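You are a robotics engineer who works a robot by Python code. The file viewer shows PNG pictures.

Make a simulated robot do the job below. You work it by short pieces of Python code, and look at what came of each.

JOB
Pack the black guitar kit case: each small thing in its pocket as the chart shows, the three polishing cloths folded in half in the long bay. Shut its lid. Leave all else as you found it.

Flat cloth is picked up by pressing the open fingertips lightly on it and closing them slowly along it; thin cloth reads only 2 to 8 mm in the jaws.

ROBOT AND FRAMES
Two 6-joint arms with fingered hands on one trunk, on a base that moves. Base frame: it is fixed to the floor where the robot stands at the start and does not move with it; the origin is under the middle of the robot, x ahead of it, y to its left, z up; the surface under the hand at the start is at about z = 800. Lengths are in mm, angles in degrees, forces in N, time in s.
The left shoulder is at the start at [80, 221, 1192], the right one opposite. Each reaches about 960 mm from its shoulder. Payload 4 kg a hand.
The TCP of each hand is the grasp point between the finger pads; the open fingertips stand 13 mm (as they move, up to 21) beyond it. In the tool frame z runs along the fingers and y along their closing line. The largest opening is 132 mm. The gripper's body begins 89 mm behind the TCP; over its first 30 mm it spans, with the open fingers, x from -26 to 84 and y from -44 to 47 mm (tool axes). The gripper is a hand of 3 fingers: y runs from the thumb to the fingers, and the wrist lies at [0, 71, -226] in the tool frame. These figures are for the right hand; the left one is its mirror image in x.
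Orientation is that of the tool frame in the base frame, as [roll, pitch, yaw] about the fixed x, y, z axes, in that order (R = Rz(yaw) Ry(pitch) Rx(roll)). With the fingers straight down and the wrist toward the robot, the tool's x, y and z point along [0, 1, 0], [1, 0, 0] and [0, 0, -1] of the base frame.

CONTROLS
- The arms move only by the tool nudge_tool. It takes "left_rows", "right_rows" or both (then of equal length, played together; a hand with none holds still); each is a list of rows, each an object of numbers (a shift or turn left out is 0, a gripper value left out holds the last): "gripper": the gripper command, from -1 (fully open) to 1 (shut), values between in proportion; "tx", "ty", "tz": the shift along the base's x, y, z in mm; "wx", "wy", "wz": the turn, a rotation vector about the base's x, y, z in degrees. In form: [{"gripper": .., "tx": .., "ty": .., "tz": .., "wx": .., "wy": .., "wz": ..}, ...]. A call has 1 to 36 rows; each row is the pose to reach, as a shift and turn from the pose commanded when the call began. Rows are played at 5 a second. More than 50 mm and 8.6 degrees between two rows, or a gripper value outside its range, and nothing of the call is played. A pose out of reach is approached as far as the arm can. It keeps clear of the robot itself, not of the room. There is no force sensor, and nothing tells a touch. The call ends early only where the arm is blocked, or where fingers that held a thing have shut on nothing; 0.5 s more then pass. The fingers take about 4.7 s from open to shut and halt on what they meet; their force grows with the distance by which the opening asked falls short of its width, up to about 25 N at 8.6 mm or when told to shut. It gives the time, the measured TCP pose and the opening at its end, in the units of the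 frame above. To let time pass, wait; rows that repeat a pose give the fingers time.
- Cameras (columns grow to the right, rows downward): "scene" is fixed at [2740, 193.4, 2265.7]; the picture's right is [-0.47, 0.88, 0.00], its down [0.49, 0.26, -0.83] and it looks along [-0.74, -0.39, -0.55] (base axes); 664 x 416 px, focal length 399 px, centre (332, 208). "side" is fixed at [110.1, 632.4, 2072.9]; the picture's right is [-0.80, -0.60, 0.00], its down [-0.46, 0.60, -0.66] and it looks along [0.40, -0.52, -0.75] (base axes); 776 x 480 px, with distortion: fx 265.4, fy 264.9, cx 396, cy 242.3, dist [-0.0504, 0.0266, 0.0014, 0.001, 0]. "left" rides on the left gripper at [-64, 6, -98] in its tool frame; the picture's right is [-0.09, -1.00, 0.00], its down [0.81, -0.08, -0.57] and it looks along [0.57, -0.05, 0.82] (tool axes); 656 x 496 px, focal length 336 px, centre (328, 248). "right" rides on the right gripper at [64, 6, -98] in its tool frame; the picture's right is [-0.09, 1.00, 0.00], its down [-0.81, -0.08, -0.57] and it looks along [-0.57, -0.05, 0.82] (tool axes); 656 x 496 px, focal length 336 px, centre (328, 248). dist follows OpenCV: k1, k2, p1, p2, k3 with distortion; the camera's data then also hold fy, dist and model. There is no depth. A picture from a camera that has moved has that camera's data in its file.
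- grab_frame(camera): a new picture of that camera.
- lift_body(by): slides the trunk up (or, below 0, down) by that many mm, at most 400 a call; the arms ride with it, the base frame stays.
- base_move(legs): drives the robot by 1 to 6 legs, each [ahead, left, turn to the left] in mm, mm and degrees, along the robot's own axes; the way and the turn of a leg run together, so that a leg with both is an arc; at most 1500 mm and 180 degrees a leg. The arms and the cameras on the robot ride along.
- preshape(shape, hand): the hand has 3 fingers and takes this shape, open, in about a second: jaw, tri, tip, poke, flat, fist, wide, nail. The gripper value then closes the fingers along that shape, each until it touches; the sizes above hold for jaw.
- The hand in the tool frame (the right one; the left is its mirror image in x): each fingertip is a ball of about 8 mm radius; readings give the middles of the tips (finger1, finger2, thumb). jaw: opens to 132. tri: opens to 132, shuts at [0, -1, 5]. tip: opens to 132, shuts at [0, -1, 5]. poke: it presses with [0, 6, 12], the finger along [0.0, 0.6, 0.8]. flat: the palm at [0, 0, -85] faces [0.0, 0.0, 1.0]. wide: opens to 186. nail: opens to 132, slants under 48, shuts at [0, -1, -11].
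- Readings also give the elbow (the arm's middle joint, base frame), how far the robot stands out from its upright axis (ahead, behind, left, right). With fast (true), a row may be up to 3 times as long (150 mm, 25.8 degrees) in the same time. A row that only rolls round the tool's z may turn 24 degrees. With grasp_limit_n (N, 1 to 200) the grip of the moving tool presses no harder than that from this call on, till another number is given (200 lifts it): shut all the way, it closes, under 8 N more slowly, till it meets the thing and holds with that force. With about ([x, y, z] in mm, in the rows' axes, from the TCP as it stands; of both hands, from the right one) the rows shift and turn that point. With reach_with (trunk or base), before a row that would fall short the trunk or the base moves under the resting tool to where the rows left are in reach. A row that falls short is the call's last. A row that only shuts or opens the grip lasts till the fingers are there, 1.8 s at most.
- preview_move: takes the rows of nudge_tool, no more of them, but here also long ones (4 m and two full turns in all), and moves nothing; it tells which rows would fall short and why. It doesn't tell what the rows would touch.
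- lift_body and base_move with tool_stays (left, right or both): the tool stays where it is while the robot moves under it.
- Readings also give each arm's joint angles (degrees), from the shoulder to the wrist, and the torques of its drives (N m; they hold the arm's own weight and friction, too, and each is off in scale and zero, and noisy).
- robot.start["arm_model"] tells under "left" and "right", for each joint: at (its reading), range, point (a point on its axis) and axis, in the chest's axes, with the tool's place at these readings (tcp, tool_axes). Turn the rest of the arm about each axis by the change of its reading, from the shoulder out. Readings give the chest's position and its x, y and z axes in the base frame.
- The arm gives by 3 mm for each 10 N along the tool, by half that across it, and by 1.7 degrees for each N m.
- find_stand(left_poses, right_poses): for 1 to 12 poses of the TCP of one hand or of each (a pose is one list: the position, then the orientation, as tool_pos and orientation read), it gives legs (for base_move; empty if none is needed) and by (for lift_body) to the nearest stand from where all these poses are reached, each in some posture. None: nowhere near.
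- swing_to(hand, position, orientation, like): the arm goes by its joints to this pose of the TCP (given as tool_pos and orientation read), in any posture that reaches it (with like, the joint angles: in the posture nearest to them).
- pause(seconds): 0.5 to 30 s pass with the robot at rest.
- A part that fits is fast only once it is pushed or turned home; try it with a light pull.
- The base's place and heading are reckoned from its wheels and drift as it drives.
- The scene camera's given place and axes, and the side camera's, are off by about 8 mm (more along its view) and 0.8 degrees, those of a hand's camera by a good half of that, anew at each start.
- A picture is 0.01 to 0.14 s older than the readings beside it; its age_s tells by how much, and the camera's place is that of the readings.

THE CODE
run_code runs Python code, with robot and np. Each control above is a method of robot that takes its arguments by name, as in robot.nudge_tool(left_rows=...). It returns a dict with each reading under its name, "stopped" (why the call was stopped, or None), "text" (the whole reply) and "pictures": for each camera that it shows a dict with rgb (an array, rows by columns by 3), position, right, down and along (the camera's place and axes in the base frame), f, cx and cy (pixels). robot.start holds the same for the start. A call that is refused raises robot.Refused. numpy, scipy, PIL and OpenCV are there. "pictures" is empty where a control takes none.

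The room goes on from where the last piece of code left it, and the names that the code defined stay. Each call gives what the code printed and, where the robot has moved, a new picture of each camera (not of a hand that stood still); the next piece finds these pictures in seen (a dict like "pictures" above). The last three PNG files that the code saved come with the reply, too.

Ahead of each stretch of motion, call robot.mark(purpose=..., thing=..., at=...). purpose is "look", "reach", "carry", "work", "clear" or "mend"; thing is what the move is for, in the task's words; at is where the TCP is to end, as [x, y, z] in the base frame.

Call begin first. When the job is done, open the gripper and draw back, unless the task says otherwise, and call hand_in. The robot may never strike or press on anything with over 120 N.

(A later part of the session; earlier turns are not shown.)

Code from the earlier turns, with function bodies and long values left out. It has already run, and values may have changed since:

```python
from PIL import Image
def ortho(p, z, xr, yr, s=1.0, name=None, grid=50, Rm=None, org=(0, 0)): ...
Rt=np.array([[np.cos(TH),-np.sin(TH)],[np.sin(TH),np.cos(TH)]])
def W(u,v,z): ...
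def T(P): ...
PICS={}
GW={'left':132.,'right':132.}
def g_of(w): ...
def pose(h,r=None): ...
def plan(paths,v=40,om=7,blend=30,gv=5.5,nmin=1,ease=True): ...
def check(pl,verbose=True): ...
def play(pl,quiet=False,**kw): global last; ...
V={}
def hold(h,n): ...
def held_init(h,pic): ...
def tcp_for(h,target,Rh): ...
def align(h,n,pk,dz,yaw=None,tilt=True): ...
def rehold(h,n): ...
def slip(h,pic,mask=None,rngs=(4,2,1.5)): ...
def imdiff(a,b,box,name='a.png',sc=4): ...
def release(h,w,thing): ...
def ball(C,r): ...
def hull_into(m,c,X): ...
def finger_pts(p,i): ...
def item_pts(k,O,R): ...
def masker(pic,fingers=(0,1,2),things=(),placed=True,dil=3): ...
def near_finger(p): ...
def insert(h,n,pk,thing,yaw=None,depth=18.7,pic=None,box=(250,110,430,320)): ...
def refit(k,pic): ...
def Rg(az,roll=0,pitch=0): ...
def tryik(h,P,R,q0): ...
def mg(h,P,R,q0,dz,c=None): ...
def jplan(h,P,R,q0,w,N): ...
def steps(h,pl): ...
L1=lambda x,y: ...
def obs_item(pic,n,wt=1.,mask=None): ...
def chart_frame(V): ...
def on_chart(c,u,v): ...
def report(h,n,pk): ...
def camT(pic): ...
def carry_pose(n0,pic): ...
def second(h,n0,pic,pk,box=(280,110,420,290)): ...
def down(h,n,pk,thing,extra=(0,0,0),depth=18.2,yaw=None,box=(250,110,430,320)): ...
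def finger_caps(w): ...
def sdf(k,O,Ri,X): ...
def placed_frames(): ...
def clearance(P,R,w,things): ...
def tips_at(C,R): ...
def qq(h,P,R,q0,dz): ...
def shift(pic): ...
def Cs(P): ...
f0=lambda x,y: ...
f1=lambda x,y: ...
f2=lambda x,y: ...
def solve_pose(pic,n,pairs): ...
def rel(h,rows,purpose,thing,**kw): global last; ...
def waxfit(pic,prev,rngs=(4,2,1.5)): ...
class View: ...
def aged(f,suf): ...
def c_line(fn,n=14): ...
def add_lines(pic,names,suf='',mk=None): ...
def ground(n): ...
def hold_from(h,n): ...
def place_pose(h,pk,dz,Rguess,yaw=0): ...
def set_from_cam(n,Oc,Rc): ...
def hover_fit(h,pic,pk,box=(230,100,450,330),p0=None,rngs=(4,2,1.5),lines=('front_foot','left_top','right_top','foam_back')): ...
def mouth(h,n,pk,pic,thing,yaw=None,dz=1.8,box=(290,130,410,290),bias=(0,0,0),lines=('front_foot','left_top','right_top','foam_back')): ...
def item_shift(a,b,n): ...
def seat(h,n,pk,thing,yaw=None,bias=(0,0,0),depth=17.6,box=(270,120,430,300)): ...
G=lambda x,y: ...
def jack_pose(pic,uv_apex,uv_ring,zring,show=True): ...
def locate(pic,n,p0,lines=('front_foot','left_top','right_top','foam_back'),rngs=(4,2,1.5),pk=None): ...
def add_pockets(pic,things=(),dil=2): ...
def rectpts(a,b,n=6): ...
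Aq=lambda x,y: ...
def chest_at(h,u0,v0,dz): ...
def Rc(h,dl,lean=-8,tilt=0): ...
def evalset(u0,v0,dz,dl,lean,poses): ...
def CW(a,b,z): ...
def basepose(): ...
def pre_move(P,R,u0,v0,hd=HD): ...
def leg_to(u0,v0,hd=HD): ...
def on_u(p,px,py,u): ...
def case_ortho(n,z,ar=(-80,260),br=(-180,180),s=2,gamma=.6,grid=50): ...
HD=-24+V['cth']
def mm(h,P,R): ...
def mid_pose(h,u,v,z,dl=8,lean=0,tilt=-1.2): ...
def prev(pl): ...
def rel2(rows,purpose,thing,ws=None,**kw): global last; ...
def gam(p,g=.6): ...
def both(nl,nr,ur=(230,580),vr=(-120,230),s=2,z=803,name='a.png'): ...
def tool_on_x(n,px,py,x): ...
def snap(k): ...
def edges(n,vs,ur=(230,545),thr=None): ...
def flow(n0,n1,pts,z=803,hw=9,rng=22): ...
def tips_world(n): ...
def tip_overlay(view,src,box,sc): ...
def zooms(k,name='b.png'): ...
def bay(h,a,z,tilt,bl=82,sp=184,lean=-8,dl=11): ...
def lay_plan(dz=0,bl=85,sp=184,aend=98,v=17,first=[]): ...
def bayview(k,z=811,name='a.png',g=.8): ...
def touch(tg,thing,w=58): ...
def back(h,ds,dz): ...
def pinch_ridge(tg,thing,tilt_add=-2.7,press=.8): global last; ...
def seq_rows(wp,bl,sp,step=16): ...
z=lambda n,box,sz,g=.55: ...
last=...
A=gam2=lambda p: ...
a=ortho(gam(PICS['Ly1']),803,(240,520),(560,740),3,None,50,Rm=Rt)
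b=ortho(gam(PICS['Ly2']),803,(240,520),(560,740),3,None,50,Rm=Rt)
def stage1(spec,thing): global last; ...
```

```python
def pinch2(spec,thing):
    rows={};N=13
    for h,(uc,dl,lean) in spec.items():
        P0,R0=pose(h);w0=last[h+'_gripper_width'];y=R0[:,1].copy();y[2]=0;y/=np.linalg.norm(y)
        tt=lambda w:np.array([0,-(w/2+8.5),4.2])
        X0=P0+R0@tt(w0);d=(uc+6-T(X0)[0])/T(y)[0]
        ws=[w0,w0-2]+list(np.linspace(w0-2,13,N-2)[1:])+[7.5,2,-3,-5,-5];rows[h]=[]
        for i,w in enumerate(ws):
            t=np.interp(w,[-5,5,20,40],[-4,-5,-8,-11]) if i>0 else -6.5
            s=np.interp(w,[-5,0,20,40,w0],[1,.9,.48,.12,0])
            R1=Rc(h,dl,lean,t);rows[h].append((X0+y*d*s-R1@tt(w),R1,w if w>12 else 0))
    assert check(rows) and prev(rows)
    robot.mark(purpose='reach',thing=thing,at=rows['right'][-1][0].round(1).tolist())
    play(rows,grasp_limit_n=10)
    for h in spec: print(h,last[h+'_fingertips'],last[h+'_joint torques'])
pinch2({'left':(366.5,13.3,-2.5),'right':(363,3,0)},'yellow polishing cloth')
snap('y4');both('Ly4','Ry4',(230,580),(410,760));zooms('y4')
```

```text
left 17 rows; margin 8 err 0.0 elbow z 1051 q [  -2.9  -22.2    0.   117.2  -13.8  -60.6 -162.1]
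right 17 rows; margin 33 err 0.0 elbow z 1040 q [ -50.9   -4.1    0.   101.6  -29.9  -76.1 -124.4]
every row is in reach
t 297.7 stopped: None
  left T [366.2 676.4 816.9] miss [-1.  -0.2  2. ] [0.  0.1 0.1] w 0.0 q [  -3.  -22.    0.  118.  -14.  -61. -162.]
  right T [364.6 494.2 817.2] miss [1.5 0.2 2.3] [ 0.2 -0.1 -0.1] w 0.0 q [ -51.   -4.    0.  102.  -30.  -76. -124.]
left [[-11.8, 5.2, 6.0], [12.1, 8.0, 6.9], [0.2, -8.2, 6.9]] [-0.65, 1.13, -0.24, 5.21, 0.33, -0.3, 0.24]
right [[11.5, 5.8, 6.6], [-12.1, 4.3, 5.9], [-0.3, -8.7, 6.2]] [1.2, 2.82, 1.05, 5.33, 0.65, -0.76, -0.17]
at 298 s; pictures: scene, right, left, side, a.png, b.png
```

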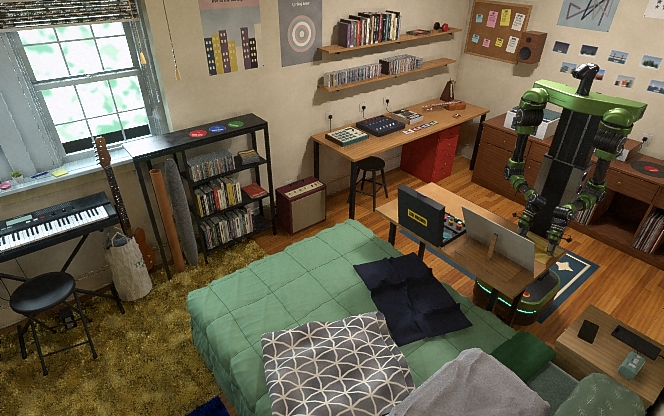

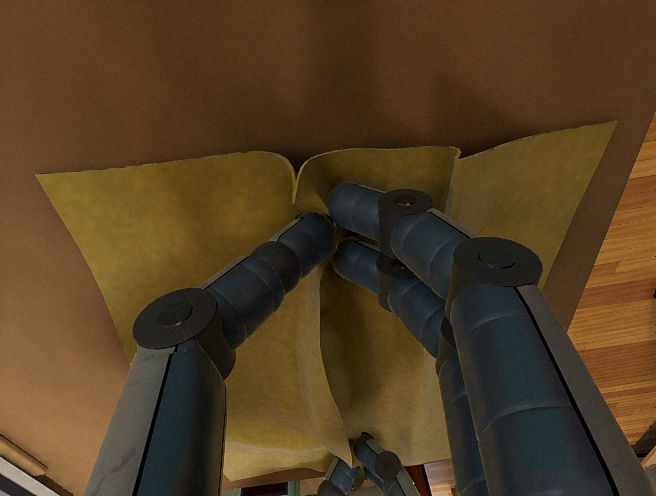

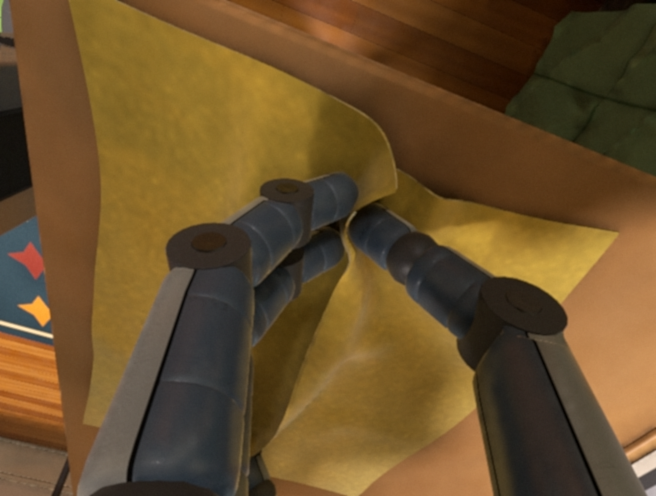

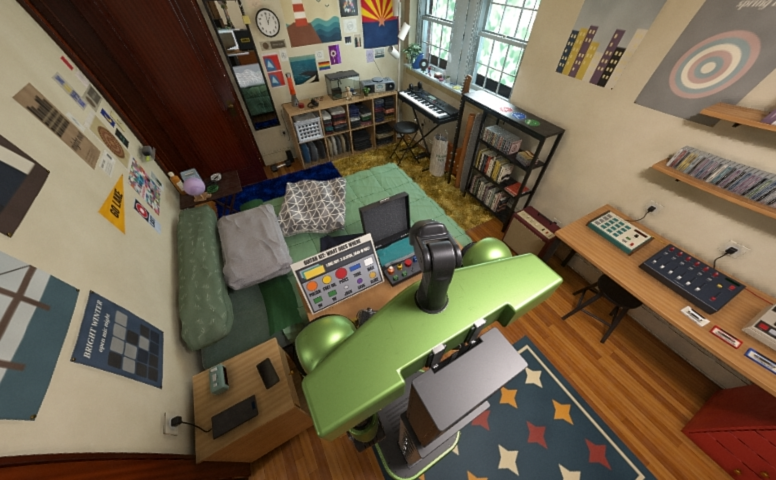

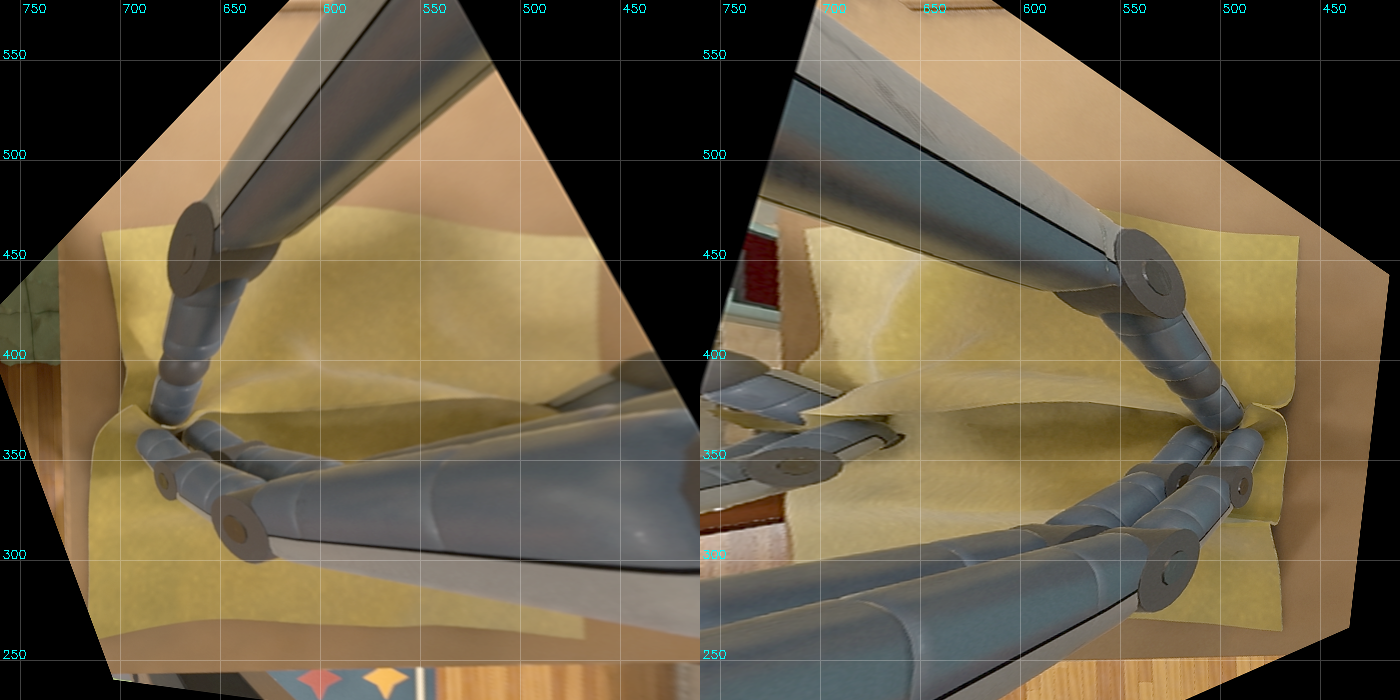

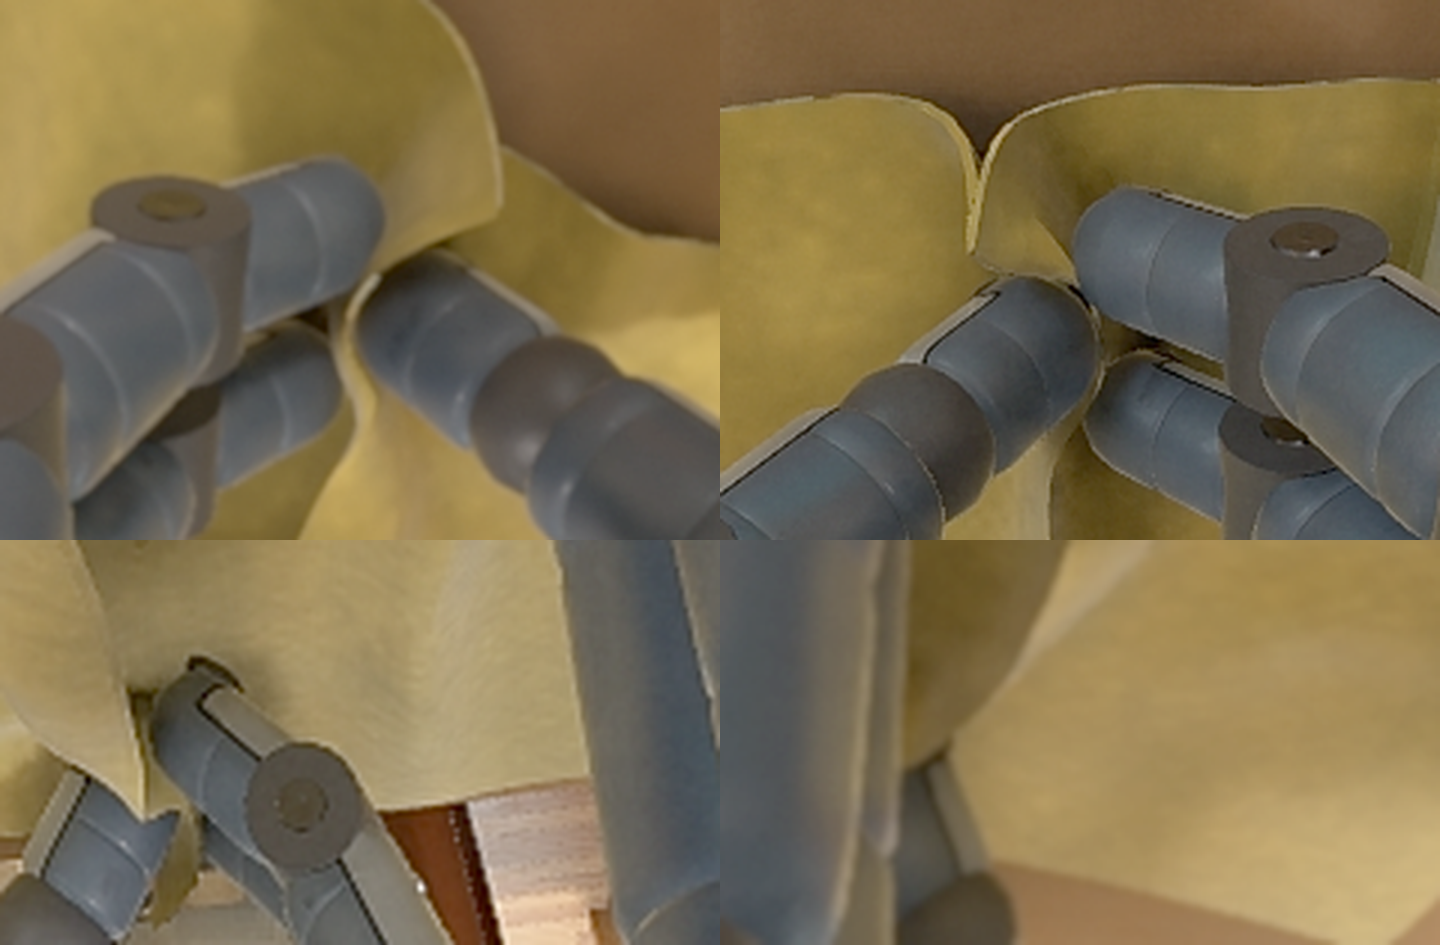

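```python
U0,V0=64,150;HB=HD
paths={}
for h,off,dl,ln in(('left',0,(13,12,11),(-4,-6,-8)),('right',-183,(4,7,10),(-2,-5,-8))):
    P1,R1=pre_move(W(515,222+off,992),Rc(h,dl[2],ln[2],4),U0,V0,HB)
    paths[h]=[(W(372,668+off,872),Rc(h,dl[0],ln[0],-2),0),(W(400,610+off,955),Rc(h,dl[1],ln[1],2),0),(P1,R1,0)]
pl=plan(paths,v=32,blend=35);check(pl)
if prev(pl):
    robot.mark(purpose='carry',thing='yellow polishing cloth',at=bay('right',182,842,0,87,185)[0].round(1).tolist());play(pl)
    snap('y5')
    Image.fromarray(np.hstack([gam(PICS['Ly5'],.8)['rgb'],gam(PICS['Ry5'],.8)['rgb']])).resize((1968,744),Image.LANCZOS).save('a.png')
```

```text
left 11 rows; margin 10 err 0.0 elbow z 1040 q [ -37.2    1.5    0.   124.5  -36.3  -95.6 -147.6]
right 11 rows; margin 11 err 0.0 elbow z 1040 q [ -16.2  -10.     0.   136.3  -11.6  -82.2 -154.4]
every row is in reach
t 301.2 stopped: None
  left T [441.3 500.6 989.2] miss [ 0.  -0.4 -2.8] [ 0.1  0.5 -0.2] w 0.0 q [ -37.    1.    0.  124.  -36.  -96. -148.]
  right T [440.8 317.4 988.7] miss [-1.8  0.2 -3.3] [-0.2  0.3  0.2] w 0.0 q [ -16.  -10.    0.  136.  -12.  -82. -154.]
at 302 s; pictures: scene, right, left, side, a.png
```

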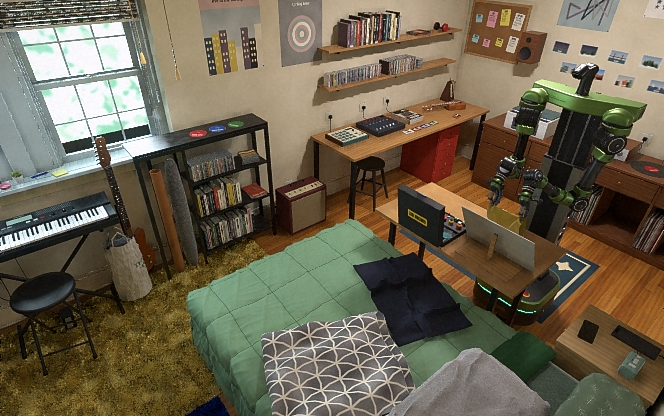

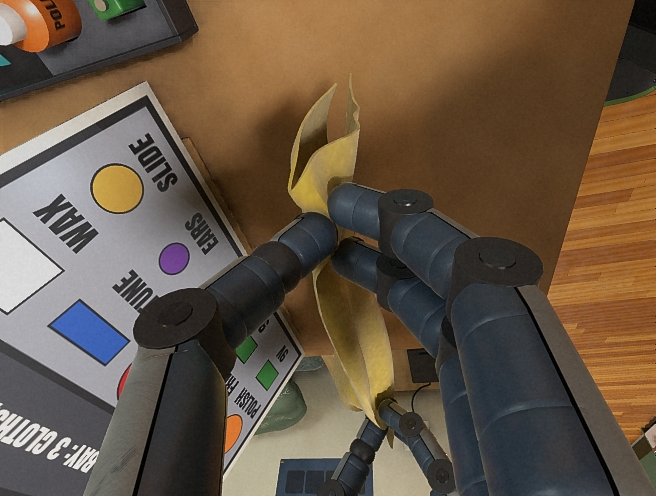

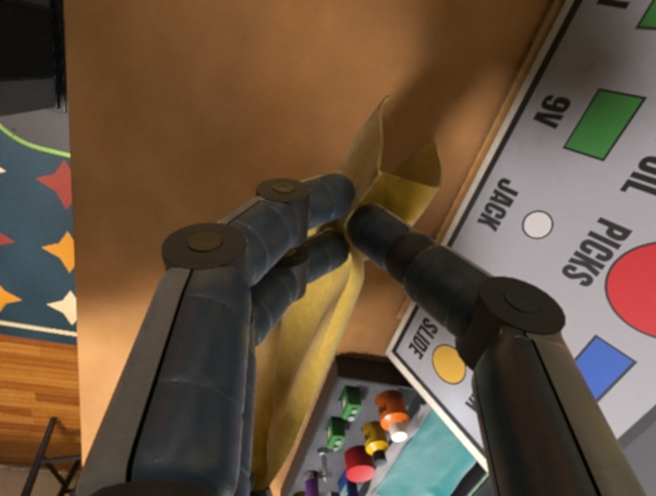

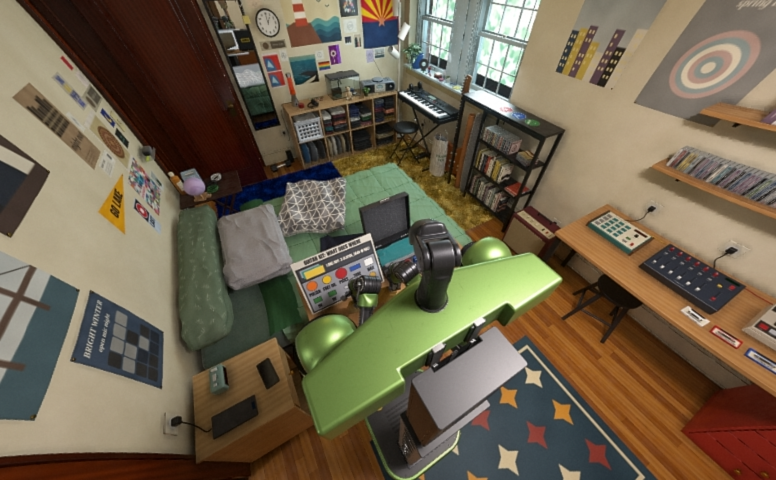

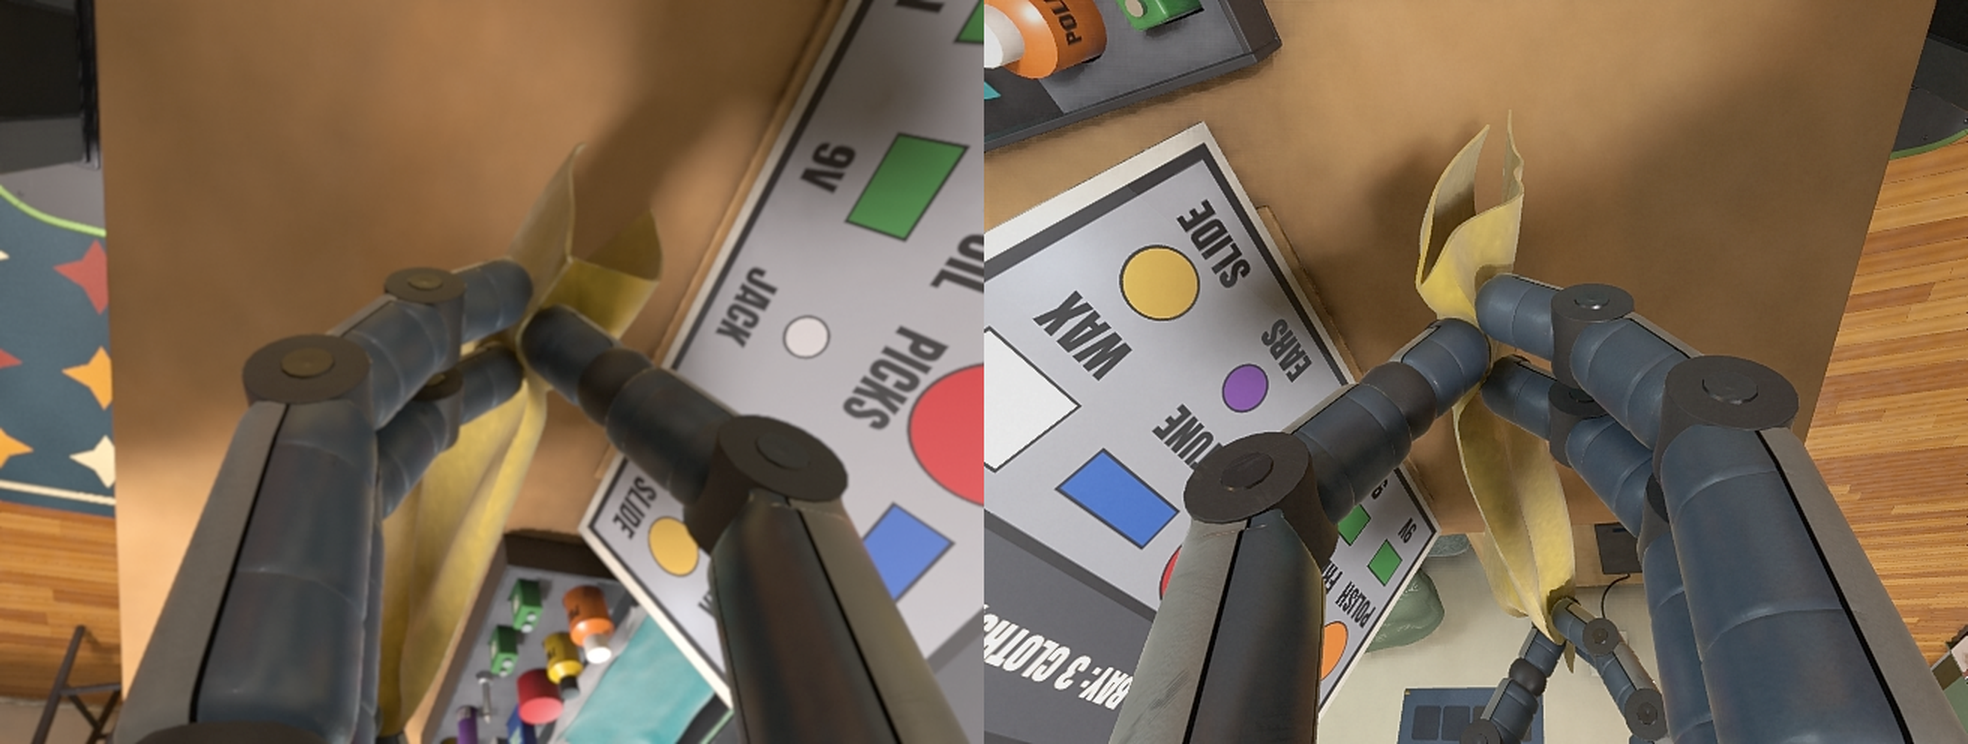

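```python
last=robot.base_move(legs=[leg_to(U0,V0,HB)]);print(last['clock'],last['stopped'],last['robot x, y, heading'],T(basepose()[0]),T(pose('left')[0]),T(pose('right')[0]))
snap('y6')
Image.fromarray(np.hstack([case_ortho('Ly6',836),case_ortho('Ry6',836)])).save('a.png')
```

```text
304.3 None [121.9, 106.2, -22.1] [ 68.2 146.6   0. ] [513.7 214.5 989.1] [512.4  31.2 988. ]
at 305 s; pictures: scene, right, left, side, a.png
```

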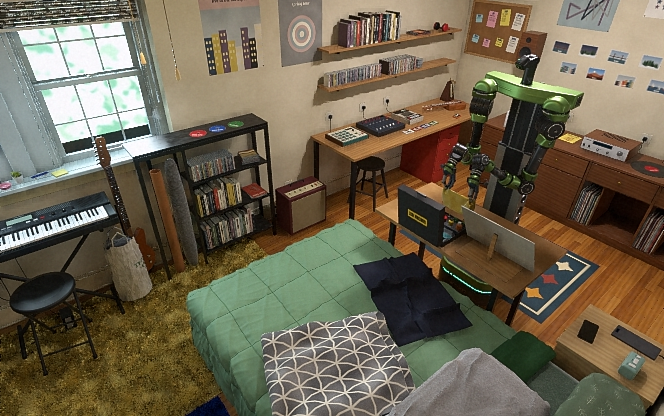

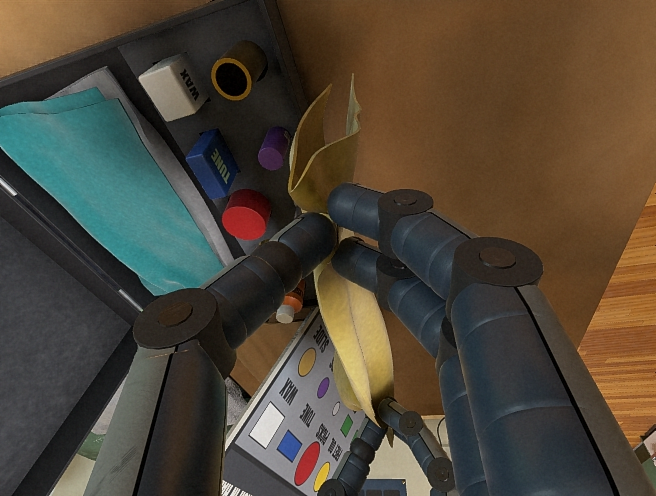

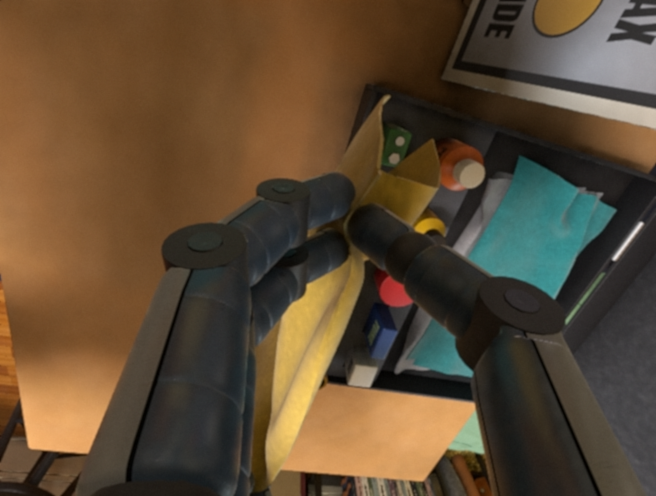

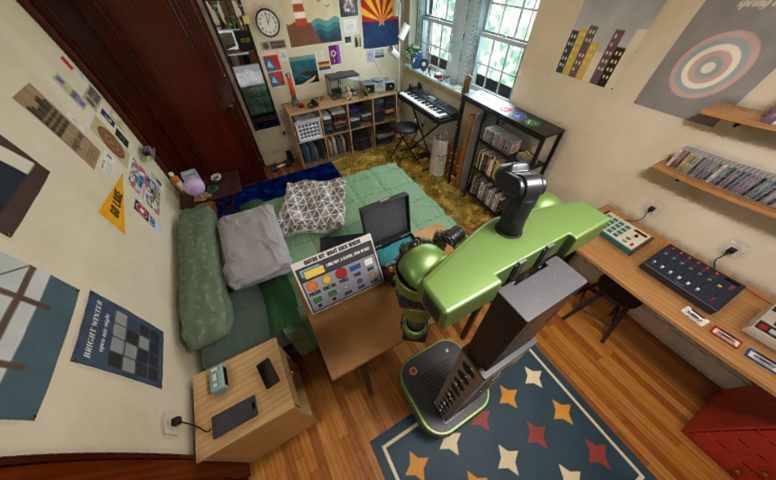

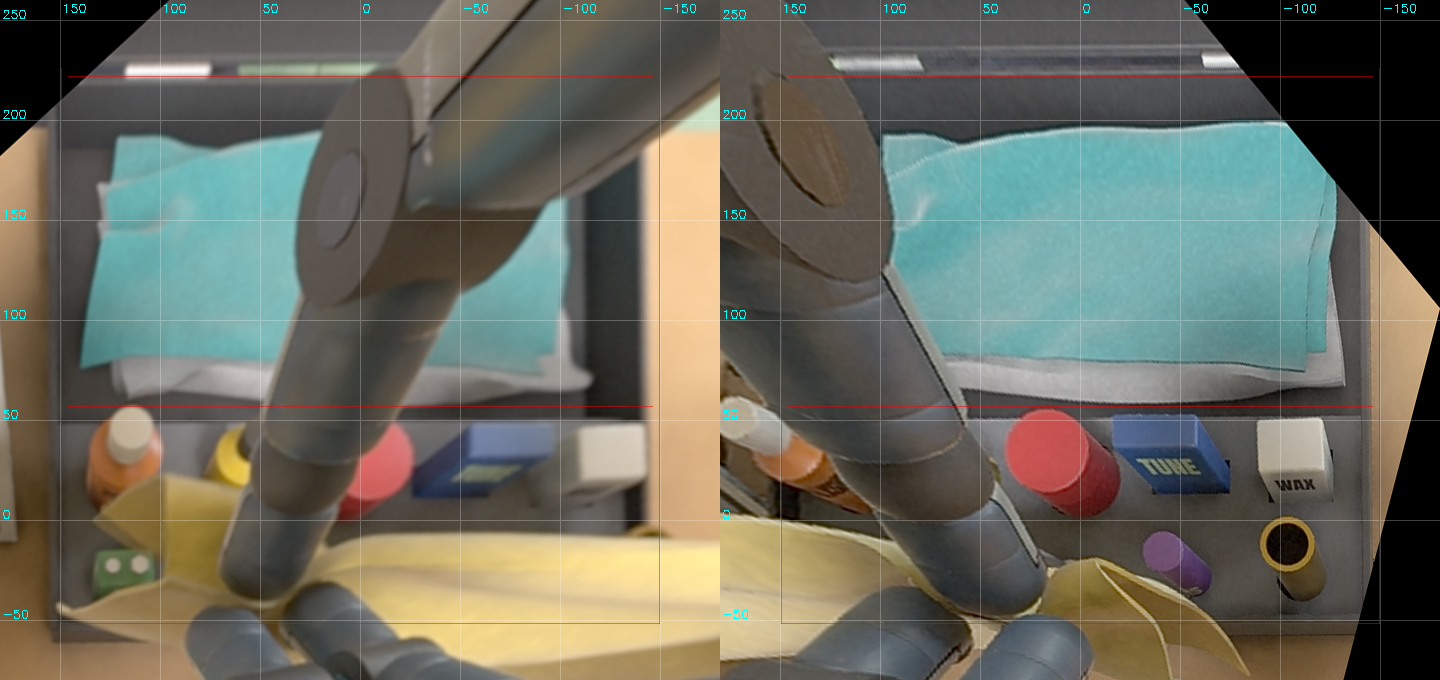

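```python
V['cv']+=4.5;V['cth']+=.3
BL,SP=83,185
pa=plan({h:[bay(h,-35,1008,4,BL,SP-1,-10)+(0,),bay(h,62,1006,4,BL,SP,-10)+(0,),bay(h,76,965,4,BL,SP,-10)+(0,)] for h in('left','right')},v=28,blend=25)
def seq_rows2(wp,bl,sp,lean,step=16):
    wp=np.array(wp,float);d=np.r_[0,np.cumsum(np.linalg.norm(np.diff(wp[:,:2],axis=0),axis=1))]
    n=int(np.ceil(d[-1]/step))+1;wt=np.ones(n);wt[0]=.7;wt[-1]=.35;wt[-2]=.75;ss=np.cumsum(wt)/wt.sum()*d[-1]
    return {h:[bay(h,*[np.interp(s,d,wp[:,i]) for i in range(3)],bl,sp,lean)+(0,) for s in ss] for h in('left','right')}
pb=seq_rows2([(76,965,4),(71,951,4),(74,939,4),(90,924,3),(130,885,2),(164,853,1),(179,843,0)],BL,SP,-10)
pl={h:pa[h]+pb[h] for h in pa};check(pl)
if prev(pl):
    robot.mark(purpose='carry',thing='yellow polishing cloth',at=pl['right'][-1][0].round(1).tolist());play(pl)
    snap('y7');bayview('y7',822)
```

```text
left 21 rows; margin 19 err 0.0 elbow z 1044 q [ -22.9   38.2    0.    45.6  -34.2  -57.  -137.5]
right 21 rows; margin 12 err 0.0 elbow z 1040 q [  -5.5   25.6    0.    66.9   -4.2  -50.9 -158.6]
every row is in reach
t 309.8 stopped: None
  left T [771.2 208.  842.7] miss [ 0.1  1.1 -0.2] [-0.1  0.   0.1] w 0.0 q [ -23.   38.    0.   47.  -34.  -58. -138.]
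  right T [777.6  22.7 843.4] miss [-0.1  0.8  0.5] [ 0.   0.  -0.4] w 0.0 q [  -6.   25.    0.   68.   -4.  -51. -158.]
at 310 s; pictures: scene, right, left, side, a.png
```

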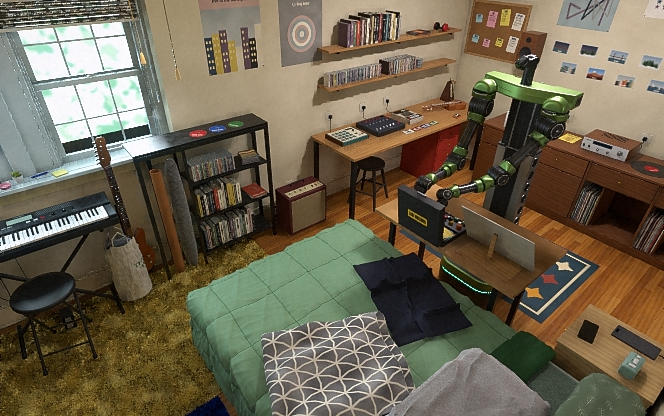

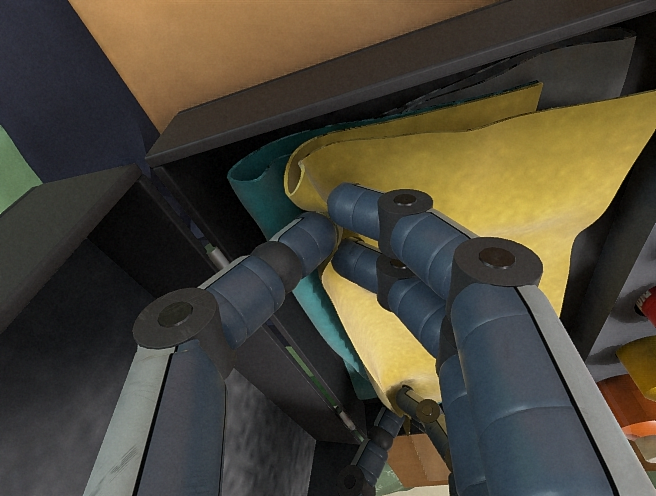

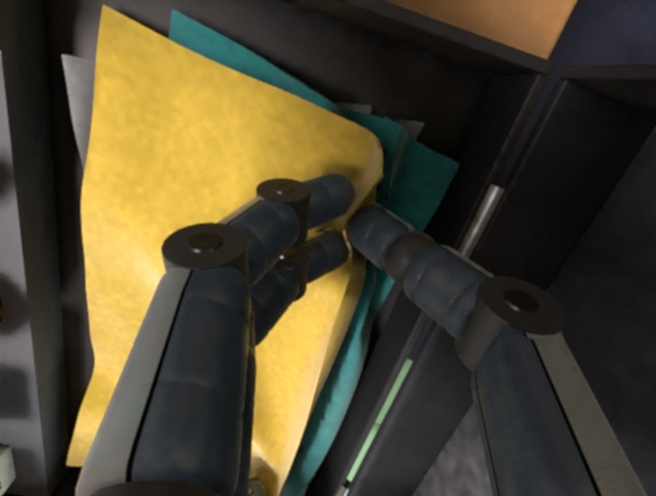

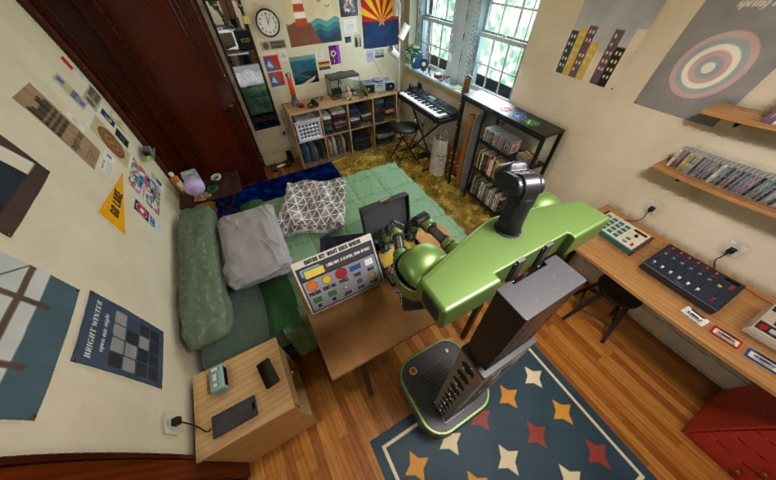

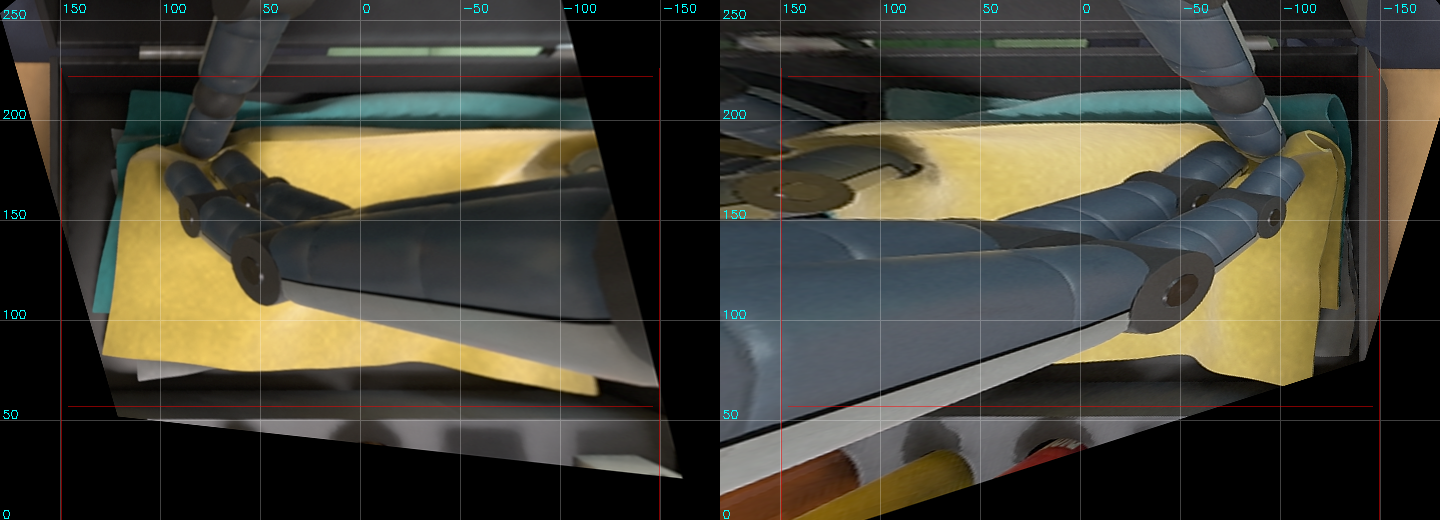

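```python
Image.fromarray(np.vstack([z('Ry7',(210,60,656,260),(1561,700),.8),z('Ly7',(50,0,496,200),(1561,700),.8)])).save('a.png')
Image.fromarray(np.hstack([z('Ry6',(250,50,430,250),(720,800),.6),z('Ly6',(300,70,480,270),(720,800),.6)])).save('b.png')
```

```text
at 310 s; pictures: a.png, b.png
```

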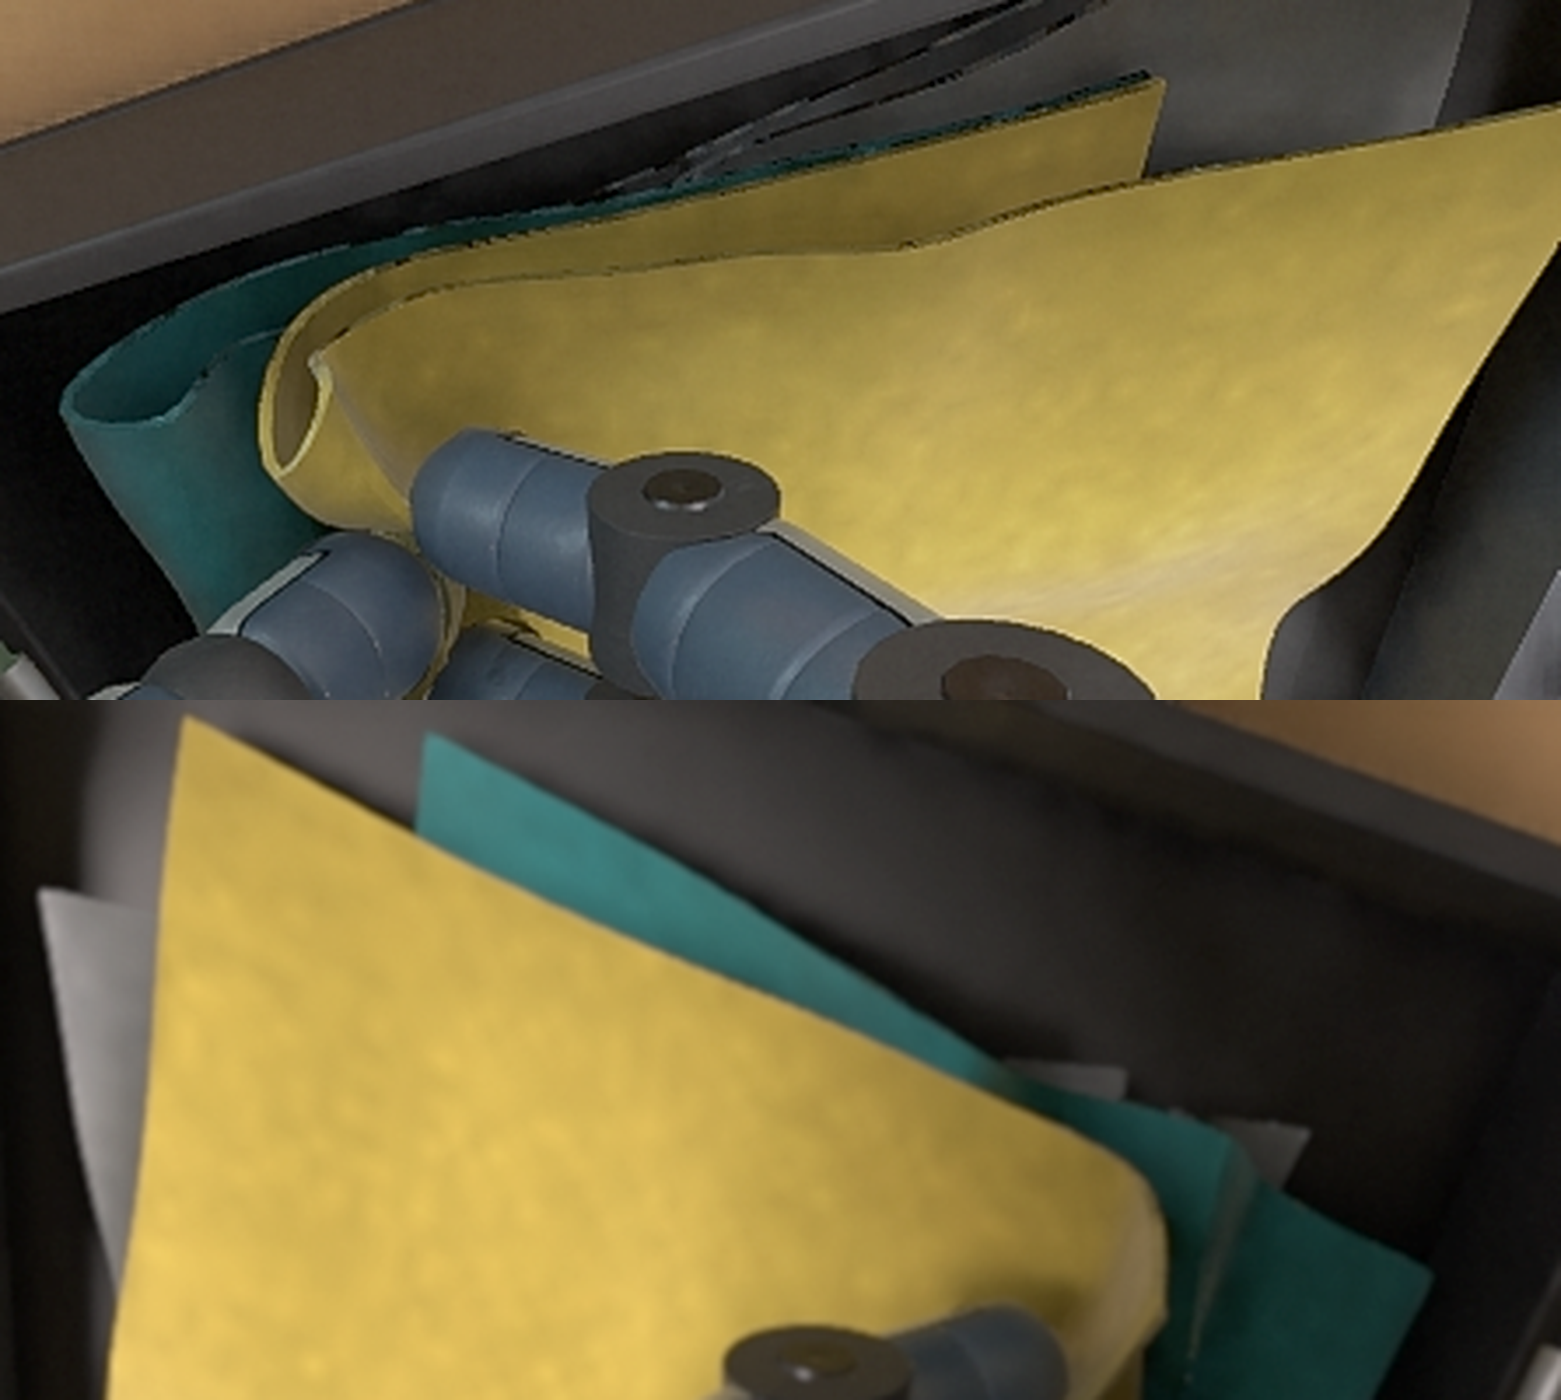

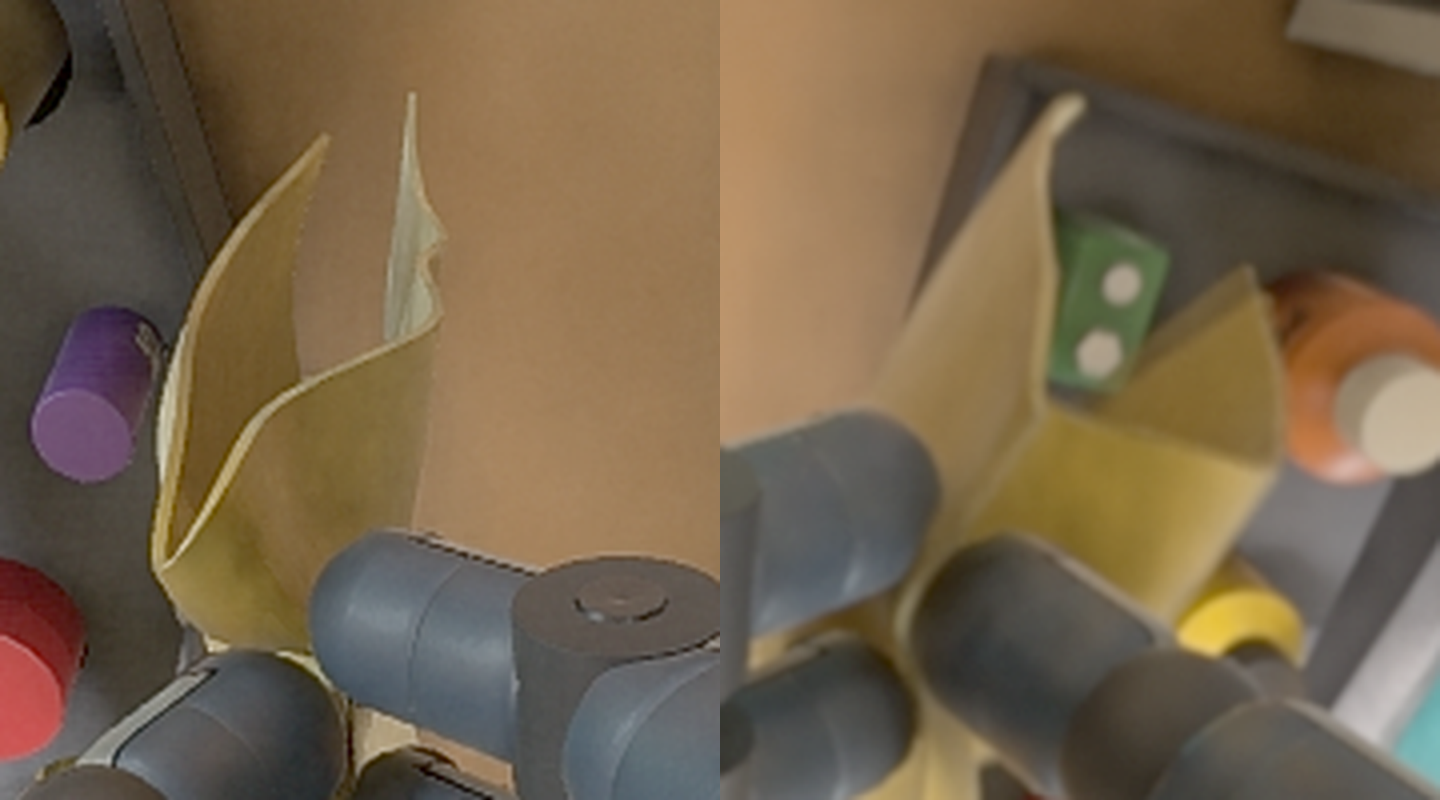

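```python
pl={'left':[bay('left',a,z_,t,BL,SP,-10)+(0,) for a,z_,t in[(182,842.5,1),(186,842,2),(190,841.5,3),(192,841,3)]],
    'right':[bay('right',a,z_,t,BL,SP,-10)+(0,) for a,z_,t in[(183,842.5,-1),(189,841.5,-2),(195,840.5,-3),(198,840,-3)]]}
check(pl)
if prev(pl):
    robot.mark(purpose='work',thing='yellow polishing cloth',at=pl['right'][-1][0].round(1).tolist());play(pl)
    snap('y8');bayview('y8',822)
```

```text
left 4 rows; margin 35 err 0.0 elbow z 1140 q [ -23.    38.4    0.    44.7  -37.2  -54.2 -134.6]
right 4 rows; margin 13 err 0.0 elbow z 1096 q [  -5.1   31.2    0.    58.3   -3.4  -50.6 -159.1]
every row is in reach
t 311.1 stopped: None
  left T [784.3 207.  840.8] miss [ 0.  -0.4 -0.1] [0.4 0.3 0.1] w 0.0 q [ -23.   39.    0.   44.  -37.  -54. -134.]
  right T [797.4  22.6 839. ] miss [-0.  -0.1 -0.9] [-0.4  0.   0.3] w 0.0 q [  -5.   31.    0.   58.   -4.  -50. -159.]
at 311 s; pictures: scene, right, left, side, a.png
```

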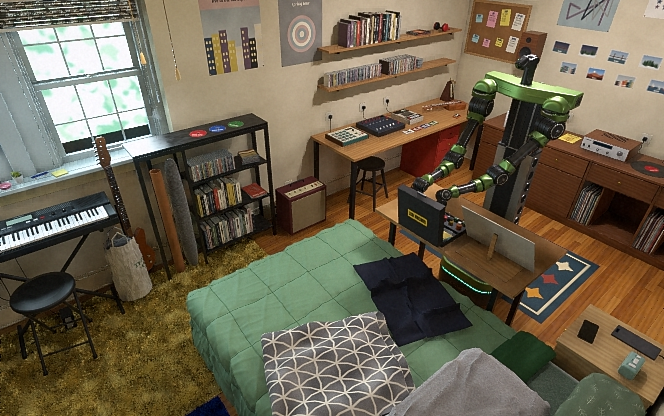

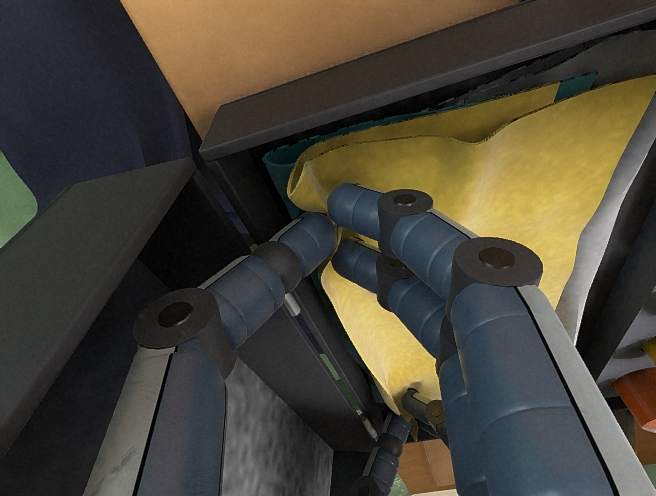

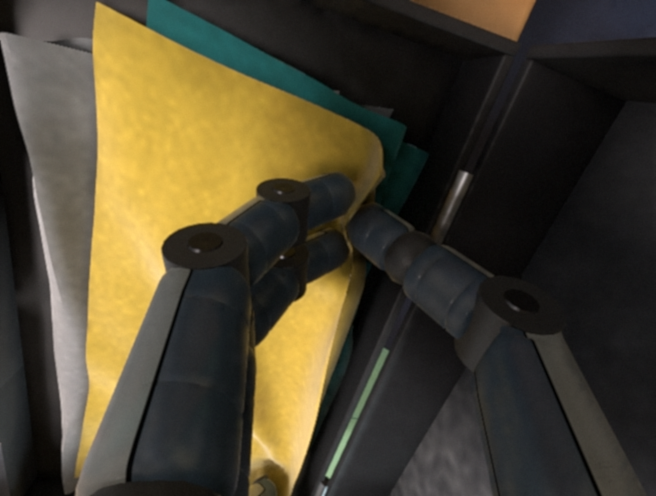

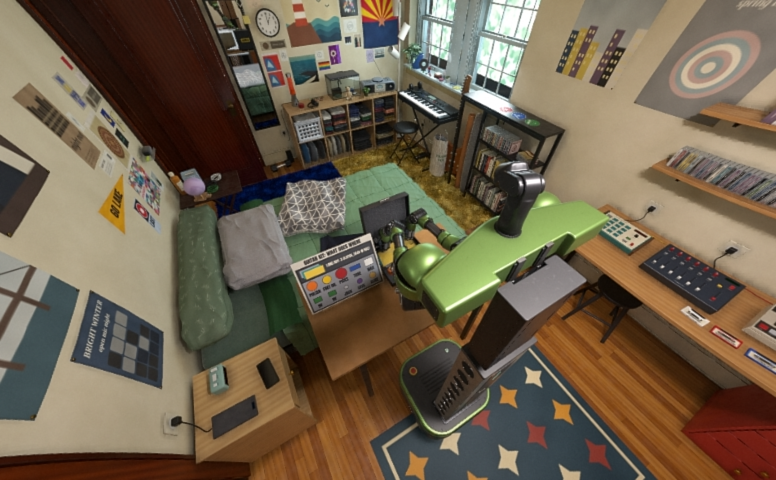

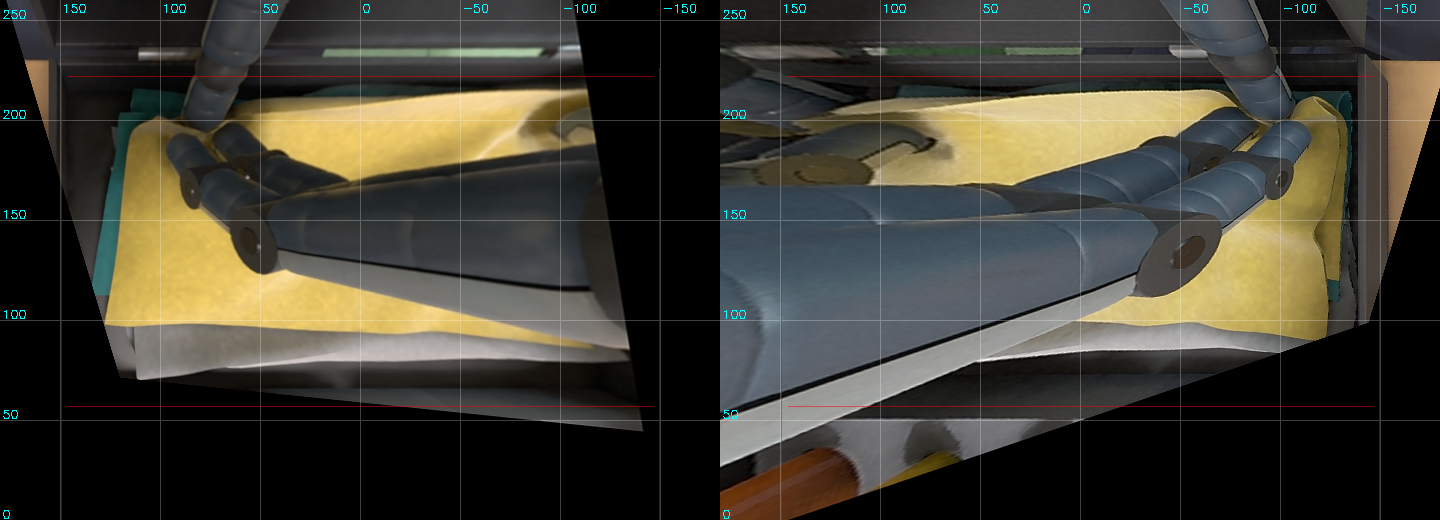

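```python
pa=seq_rows2([(194,840,0),(172,868,1),(132,915,3),(120,945,4),(140,968,6),(195,968,7)],BL,SP,-10,step=22)
pb=seq_rows2([(195,968,7),(204,955,7),(201,942,7),(186,927,6),(148,890,4),(110,853,1),(93,842,0)],BL,SP,-10)
pl={h:pa[h]+pb[h] for h in pa};check(pl)
for a,z_,w in[(93,842,0),(93,843,16),(86,848,16),(79,855,16),(73,864,16),(70,875,18)]:
    print(a,z_,[min(min(v) for v in clearance(*bay(h,a,z_,0,BL,SP,-10),w,placed_frames()).values() or [[99]]) for h in('left','right')])
if prev(pl):
    robot.mark(purpose='mend',thing='yellow polishing cloth',at=pl['right'][-1][0].round(1).tolist());play(pl)
    snap('y9');bayview('y9',822)
```

```text
left 24 rows; margin 24 err 0.0 elbow z 1081 q [ -26.8   21.8    0.    72.5  -33.1  -67.7 -140.2]
right 24 rows; margin 12 err 0.0 elbow z 1053 q [  -6.3   11.     0.    88.    -4.3  -57.3 -158.2]
93 842 [17.4, 15.9]
93 843 [13.9, 11.0]
86 848 [9.5, 7.1]
79 855 [6.1, 6.5]
73 864 [4.8, 7.7]
70 875 [9.3, 12.2]
every row is in reach
t 317.0 stopped: None
  left T [685.7 204.3 842.7] miss [0.3 0.5 0.8] [-0.5 -0.3 -0.2] w 0.0 q [ -27.   22.    0.   73.  -33.  -67. -140.]
  right T [692.2  18.8 843.4] miss [ 0.2 -0.1  1.5] [ 0.2 -0.   0.1] w 0.0 q [  -6.   11.    0.   88.   -4.  -57. -158.]
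at 317 s; pictures: scene, right, left, side, a.png
```

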